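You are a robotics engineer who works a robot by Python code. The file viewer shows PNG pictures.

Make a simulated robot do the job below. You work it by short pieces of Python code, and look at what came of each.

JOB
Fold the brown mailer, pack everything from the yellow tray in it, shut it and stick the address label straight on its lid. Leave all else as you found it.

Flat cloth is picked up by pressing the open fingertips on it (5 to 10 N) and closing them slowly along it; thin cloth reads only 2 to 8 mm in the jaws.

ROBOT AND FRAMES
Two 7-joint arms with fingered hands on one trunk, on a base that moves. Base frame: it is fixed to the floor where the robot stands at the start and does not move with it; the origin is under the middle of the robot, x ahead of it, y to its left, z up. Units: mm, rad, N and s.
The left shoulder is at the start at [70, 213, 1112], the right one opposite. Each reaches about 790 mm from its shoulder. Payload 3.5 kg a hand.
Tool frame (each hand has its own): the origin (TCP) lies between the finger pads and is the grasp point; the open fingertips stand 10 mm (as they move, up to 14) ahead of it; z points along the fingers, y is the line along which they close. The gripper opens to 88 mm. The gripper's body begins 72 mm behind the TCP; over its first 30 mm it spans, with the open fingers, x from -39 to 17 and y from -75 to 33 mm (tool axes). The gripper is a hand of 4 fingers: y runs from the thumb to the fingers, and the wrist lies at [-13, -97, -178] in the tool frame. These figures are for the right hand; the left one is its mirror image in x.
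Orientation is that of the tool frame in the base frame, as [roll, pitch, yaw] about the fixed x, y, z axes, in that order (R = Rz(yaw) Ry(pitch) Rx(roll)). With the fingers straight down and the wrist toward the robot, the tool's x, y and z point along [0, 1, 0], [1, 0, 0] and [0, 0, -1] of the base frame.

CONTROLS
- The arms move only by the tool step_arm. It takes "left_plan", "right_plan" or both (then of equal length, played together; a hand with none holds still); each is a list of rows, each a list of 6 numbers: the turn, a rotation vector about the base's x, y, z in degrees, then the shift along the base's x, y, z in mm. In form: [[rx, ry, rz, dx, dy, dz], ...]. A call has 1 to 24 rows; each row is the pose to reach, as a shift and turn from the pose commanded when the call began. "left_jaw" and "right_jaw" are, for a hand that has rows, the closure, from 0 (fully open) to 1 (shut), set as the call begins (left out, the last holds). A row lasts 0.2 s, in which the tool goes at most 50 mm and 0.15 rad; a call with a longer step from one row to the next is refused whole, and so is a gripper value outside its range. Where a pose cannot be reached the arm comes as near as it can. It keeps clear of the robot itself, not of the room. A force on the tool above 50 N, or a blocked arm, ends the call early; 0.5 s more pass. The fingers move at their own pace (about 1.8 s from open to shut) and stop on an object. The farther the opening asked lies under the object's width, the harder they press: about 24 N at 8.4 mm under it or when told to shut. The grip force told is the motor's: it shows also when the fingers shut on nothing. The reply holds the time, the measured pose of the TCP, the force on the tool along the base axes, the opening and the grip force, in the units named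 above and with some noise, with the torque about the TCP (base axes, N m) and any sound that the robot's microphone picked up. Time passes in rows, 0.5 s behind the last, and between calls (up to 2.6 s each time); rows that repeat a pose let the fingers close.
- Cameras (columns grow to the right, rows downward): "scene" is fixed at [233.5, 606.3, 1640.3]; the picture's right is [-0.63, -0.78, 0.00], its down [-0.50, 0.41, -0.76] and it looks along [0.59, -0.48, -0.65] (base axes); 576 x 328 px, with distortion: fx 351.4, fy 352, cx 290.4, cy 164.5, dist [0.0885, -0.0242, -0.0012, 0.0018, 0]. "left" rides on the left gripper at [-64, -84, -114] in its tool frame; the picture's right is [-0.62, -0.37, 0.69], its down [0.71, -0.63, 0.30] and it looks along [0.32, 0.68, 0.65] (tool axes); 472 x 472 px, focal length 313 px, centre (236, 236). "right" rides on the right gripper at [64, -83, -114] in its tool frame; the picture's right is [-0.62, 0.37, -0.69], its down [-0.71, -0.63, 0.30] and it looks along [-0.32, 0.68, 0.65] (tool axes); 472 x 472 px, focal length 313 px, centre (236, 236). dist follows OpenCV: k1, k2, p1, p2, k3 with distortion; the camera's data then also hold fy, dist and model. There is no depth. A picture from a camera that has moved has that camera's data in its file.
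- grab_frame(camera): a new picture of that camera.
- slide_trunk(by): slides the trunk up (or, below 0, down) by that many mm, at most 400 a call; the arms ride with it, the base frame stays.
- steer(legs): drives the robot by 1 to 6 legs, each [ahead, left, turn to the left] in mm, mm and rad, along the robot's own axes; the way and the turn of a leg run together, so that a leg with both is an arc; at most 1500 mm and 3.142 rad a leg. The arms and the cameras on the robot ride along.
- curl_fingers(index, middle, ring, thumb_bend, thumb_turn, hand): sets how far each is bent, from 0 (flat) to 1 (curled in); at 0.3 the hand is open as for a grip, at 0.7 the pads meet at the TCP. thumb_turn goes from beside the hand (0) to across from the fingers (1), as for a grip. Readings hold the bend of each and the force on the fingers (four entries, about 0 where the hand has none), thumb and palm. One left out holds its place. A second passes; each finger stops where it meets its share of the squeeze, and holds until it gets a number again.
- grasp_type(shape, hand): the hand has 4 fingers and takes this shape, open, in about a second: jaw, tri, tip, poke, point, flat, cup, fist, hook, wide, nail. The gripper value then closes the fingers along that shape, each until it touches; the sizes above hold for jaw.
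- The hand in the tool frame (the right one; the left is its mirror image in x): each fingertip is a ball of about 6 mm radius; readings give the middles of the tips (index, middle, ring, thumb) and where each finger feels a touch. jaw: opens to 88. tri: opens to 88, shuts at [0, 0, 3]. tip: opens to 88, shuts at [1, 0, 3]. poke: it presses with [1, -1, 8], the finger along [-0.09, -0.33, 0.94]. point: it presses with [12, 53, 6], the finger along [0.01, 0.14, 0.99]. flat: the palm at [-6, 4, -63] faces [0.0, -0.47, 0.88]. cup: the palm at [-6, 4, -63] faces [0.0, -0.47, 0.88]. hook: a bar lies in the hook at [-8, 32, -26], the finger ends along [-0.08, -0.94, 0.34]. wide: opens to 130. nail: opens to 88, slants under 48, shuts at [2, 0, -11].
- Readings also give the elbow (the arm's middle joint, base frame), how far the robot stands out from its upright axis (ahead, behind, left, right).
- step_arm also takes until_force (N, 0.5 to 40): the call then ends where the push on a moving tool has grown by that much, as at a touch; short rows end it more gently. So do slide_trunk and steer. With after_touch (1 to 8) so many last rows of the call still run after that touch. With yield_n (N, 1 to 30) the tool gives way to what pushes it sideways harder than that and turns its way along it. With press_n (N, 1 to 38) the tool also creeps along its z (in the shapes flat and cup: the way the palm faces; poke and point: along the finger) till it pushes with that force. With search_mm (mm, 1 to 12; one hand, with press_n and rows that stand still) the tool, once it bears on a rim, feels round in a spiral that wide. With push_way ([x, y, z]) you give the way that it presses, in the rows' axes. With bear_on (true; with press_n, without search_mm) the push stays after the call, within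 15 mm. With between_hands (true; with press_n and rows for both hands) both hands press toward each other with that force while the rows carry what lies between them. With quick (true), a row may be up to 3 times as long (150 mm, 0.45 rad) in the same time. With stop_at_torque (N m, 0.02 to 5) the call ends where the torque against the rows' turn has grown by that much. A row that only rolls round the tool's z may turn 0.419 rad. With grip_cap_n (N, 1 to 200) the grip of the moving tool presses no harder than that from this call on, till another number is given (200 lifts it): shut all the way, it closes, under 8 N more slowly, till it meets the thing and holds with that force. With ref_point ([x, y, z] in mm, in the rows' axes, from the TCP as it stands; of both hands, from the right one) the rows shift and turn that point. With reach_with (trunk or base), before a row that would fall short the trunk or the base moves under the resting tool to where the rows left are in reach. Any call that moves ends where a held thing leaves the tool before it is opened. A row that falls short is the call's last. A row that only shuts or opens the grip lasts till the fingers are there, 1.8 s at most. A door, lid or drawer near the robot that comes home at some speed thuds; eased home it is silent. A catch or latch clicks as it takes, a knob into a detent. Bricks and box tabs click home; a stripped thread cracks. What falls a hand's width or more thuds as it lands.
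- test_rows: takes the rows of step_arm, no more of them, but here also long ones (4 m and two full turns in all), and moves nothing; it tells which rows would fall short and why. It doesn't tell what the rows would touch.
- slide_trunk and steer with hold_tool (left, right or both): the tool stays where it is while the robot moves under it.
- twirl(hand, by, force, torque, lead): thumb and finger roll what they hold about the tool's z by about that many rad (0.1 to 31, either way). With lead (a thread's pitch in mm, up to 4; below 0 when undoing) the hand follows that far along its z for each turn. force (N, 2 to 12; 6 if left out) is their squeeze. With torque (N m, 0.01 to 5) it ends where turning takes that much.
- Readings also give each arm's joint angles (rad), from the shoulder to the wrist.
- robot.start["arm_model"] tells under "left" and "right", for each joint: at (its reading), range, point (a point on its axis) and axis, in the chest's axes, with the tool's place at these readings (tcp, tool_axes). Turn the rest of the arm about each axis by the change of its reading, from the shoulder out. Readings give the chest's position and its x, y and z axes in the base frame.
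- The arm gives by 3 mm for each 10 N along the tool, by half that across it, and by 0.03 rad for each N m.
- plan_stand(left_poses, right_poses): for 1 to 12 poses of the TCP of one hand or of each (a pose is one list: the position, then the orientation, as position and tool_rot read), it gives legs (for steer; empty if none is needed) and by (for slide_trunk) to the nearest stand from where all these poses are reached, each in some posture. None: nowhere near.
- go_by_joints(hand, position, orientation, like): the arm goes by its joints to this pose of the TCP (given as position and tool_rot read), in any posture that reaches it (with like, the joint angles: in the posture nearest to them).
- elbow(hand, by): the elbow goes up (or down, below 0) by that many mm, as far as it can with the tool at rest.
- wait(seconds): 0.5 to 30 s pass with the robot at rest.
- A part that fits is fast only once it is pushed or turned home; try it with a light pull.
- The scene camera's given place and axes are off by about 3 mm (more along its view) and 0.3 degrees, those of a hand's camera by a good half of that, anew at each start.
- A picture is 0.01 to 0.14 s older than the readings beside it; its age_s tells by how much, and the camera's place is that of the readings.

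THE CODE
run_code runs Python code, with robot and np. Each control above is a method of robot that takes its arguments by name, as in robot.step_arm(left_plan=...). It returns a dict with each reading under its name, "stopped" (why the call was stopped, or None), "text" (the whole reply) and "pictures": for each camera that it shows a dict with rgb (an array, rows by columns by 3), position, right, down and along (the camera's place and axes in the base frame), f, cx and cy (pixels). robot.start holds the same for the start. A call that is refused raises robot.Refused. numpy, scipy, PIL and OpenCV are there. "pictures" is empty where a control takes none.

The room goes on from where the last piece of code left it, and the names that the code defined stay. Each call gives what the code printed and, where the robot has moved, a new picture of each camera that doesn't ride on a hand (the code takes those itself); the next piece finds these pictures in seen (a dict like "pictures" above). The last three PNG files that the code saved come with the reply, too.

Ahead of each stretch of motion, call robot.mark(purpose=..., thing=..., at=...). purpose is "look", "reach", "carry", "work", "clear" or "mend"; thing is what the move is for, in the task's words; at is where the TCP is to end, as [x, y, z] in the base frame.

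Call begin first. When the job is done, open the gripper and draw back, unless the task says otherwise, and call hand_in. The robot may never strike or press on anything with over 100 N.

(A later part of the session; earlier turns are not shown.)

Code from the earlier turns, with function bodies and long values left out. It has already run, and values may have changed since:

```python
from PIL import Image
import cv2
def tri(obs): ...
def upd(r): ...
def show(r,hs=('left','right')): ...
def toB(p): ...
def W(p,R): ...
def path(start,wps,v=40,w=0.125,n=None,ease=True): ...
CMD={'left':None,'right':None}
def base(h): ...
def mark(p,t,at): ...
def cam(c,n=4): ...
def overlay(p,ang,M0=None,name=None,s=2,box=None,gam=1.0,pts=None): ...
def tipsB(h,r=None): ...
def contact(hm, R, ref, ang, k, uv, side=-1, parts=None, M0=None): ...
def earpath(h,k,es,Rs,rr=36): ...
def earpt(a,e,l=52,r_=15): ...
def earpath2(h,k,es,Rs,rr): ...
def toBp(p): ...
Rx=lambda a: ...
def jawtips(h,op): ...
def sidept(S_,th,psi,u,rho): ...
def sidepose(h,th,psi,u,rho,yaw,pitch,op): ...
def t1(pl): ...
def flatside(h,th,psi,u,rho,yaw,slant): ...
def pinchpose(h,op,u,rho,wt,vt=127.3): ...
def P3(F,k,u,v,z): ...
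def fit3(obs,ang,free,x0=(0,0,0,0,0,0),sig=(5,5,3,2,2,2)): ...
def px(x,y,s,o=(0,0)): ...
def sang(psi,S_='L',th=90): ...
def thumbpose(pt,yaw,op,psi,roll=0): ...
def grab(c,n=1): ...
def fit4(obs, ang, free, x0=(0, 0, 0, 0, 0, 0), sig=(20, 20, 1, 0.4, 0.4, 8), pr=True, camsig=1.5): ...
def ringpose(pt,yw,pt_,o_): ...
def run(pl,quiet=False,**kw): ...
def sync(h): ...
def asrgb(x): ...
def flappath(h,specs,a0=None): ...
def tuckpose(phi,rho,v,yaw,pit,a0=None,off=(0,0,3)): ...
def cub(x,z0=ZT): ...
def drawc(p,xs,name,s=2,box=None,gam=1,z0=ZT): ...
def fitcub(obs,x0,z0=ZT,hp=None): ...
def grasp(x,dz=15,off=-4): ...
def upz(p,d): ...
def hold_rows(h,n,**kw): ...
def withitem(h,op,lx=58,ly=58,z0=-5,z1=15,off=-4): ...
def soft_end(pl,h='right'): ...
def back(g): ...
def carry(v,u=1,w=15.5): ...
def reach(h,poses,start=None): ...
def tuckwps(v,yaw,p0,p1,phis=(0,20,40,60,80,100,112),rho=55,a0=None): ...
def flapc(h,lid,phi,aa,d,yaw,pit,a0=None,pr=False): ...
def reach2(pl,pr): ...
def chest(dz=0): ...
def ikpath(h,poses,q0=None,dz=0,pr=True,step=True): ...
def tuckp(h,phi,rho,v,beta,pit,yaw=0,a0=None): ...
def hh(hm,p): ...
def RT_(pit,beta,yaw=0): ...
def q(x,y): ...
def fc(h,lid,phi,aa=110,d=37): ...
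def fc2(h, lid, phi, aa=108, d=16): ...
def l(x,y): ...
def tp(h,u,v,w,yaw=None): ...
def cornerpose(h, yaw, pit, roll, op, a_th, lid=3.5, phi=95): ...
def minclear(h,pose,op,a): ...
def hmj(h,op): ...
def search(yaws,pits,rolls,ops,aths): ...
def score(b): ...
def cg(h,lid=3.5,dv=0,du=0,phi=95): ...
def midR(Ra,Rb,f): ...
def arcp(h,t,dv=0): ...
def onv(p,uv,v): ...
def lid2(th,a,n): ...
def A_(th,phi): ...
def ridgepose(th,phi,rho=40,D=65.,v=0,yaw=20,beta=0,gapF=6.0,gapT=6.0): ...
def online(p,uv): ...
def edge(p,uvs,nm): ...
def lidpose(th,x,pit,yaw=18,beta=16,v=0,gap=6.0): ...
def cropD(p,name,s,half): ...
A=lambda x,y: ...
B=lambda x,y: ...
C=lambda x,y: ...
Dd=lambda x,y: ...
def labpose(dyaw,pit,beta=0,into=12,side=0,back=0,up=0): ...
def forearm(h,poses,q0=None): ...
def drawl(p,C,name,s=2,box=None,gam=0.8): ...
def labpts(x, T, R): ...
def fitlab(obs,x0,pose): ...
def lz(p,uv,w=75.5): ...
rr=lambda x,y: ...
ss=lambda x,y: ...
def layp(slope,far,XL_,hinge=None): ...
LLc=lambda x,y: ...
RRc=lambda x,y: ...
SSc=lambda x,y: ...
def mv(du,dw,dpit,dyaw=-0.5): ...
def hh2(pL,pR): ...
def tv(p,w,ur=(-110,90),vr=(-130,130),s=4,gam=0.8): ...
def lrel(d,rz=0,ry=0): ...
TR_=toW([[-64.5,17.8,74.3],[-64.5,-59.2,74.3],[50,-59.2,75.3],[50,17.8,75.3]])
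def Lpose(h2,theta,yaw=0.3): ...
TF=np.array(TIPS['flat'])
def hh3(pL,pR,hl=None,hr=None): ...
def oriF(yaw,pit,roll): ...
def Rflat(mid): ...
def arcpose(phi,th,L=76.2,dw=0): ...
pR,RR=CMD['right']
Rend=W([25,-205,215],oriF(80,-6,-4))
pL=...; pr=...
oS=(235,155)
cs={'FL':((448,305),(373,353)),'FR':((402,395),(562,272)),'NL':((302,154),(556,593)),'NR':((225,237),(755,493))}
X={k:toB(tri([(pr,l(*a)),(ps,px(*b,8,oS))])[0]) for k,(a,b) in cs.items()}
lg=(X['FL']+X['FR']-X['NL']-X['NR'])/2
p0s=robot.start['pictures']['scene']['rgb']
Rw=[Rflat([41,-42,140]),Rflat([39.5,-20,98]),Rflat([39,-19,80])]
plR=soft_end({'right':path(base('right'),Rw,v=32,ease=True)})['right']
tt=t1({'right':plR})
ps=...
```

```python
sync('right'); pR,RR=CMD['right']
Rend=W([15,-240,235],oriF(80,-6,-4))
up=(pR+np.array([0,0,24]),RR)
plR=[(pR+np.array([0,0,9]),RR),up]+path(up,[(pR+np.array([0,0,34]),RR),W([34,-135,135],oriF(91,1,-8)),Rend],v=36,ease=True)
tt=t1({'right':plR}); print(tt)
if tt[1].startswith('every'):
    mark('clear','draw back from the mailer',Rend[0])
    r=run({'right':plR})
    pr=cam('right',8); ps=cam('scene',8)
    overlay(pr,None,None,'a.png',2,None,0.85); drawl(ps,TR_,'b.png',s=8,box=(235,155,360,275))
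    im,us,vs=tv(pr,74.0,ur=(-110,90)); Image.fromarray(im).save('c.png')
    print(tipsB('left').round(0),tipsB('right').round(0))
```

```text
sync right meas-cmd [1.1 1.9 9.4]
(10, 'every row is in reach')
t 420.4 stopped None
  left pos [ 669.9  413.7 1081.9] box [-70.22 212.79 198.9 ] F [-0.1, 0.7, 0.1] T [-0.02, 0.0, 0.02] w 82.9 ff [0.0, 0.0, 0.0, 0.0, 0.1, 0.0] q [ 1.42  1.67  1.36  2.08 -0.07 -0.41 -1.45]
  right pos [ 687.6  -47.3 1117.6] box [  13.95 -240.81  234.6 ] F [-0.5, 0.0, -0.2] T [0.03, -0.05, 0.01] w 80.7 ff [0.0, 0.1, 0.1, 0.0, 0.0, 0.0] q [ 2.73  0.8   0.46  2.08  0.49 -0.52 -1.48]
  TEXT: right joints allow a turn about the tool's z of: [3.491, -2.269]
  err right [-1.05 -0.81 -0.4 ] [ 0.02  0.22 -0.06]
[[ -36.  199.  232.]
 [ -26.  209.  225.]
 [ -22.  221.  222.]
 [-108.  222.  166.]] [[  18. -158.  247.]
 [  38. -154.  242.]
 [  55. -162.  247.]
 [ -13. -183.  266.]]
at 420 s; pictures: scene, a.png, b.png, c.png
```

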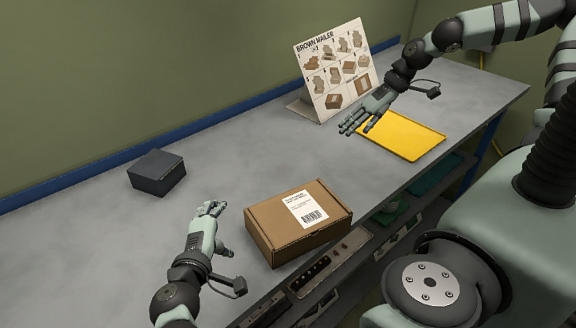

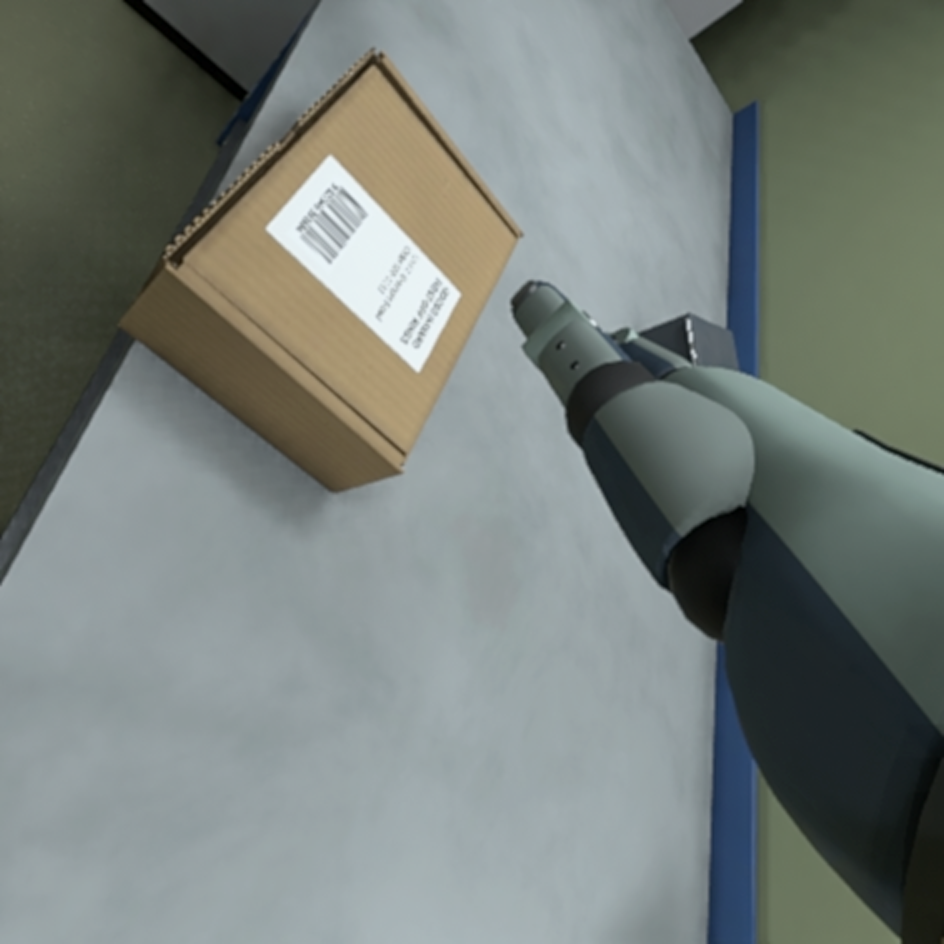

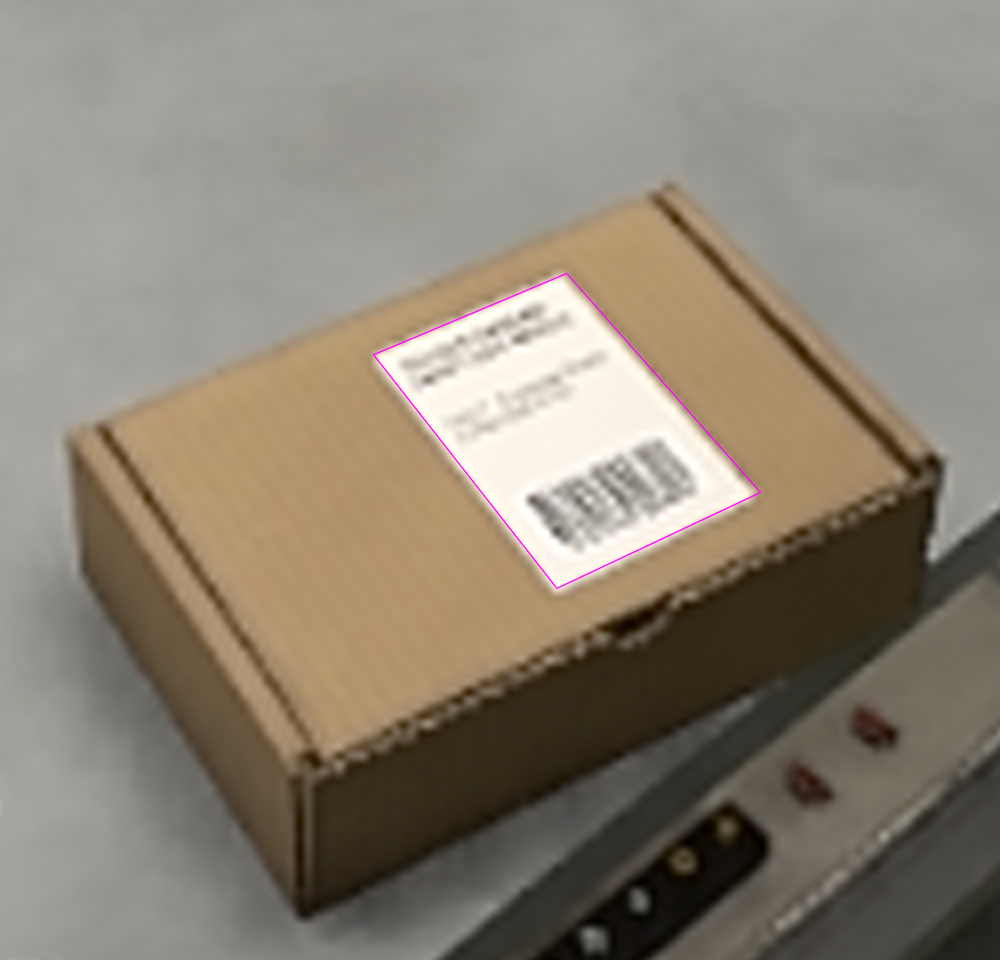

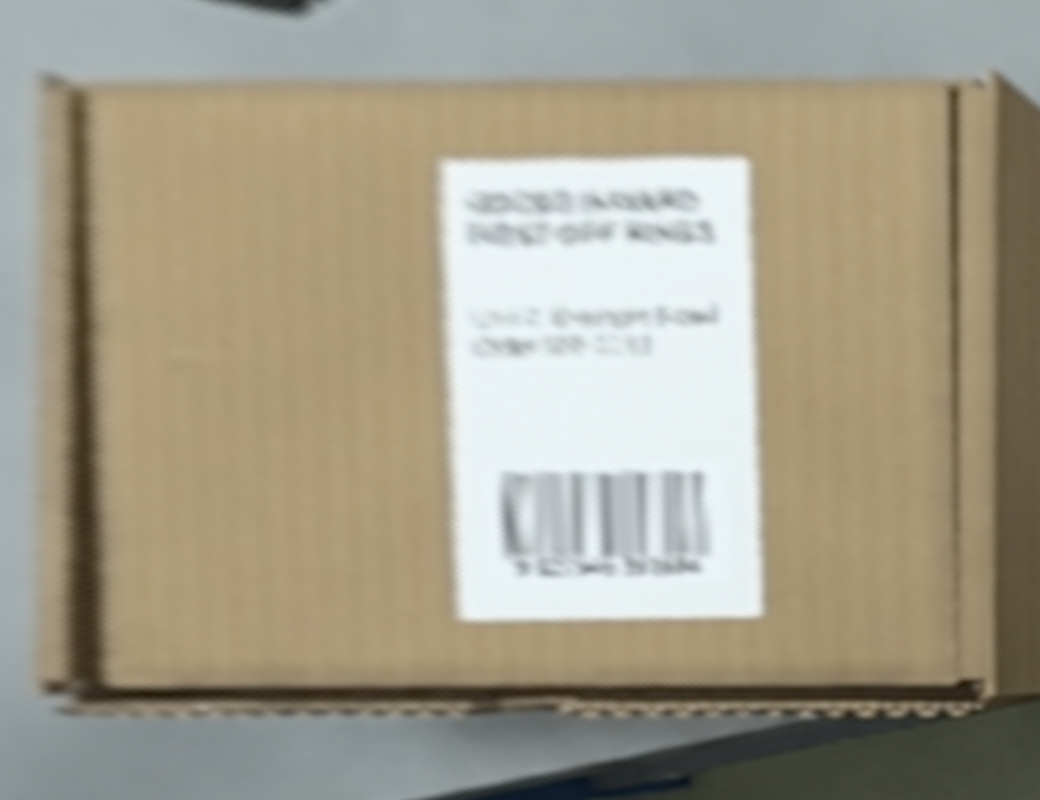

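Request:
hand_in()

```text
Handed in.
```

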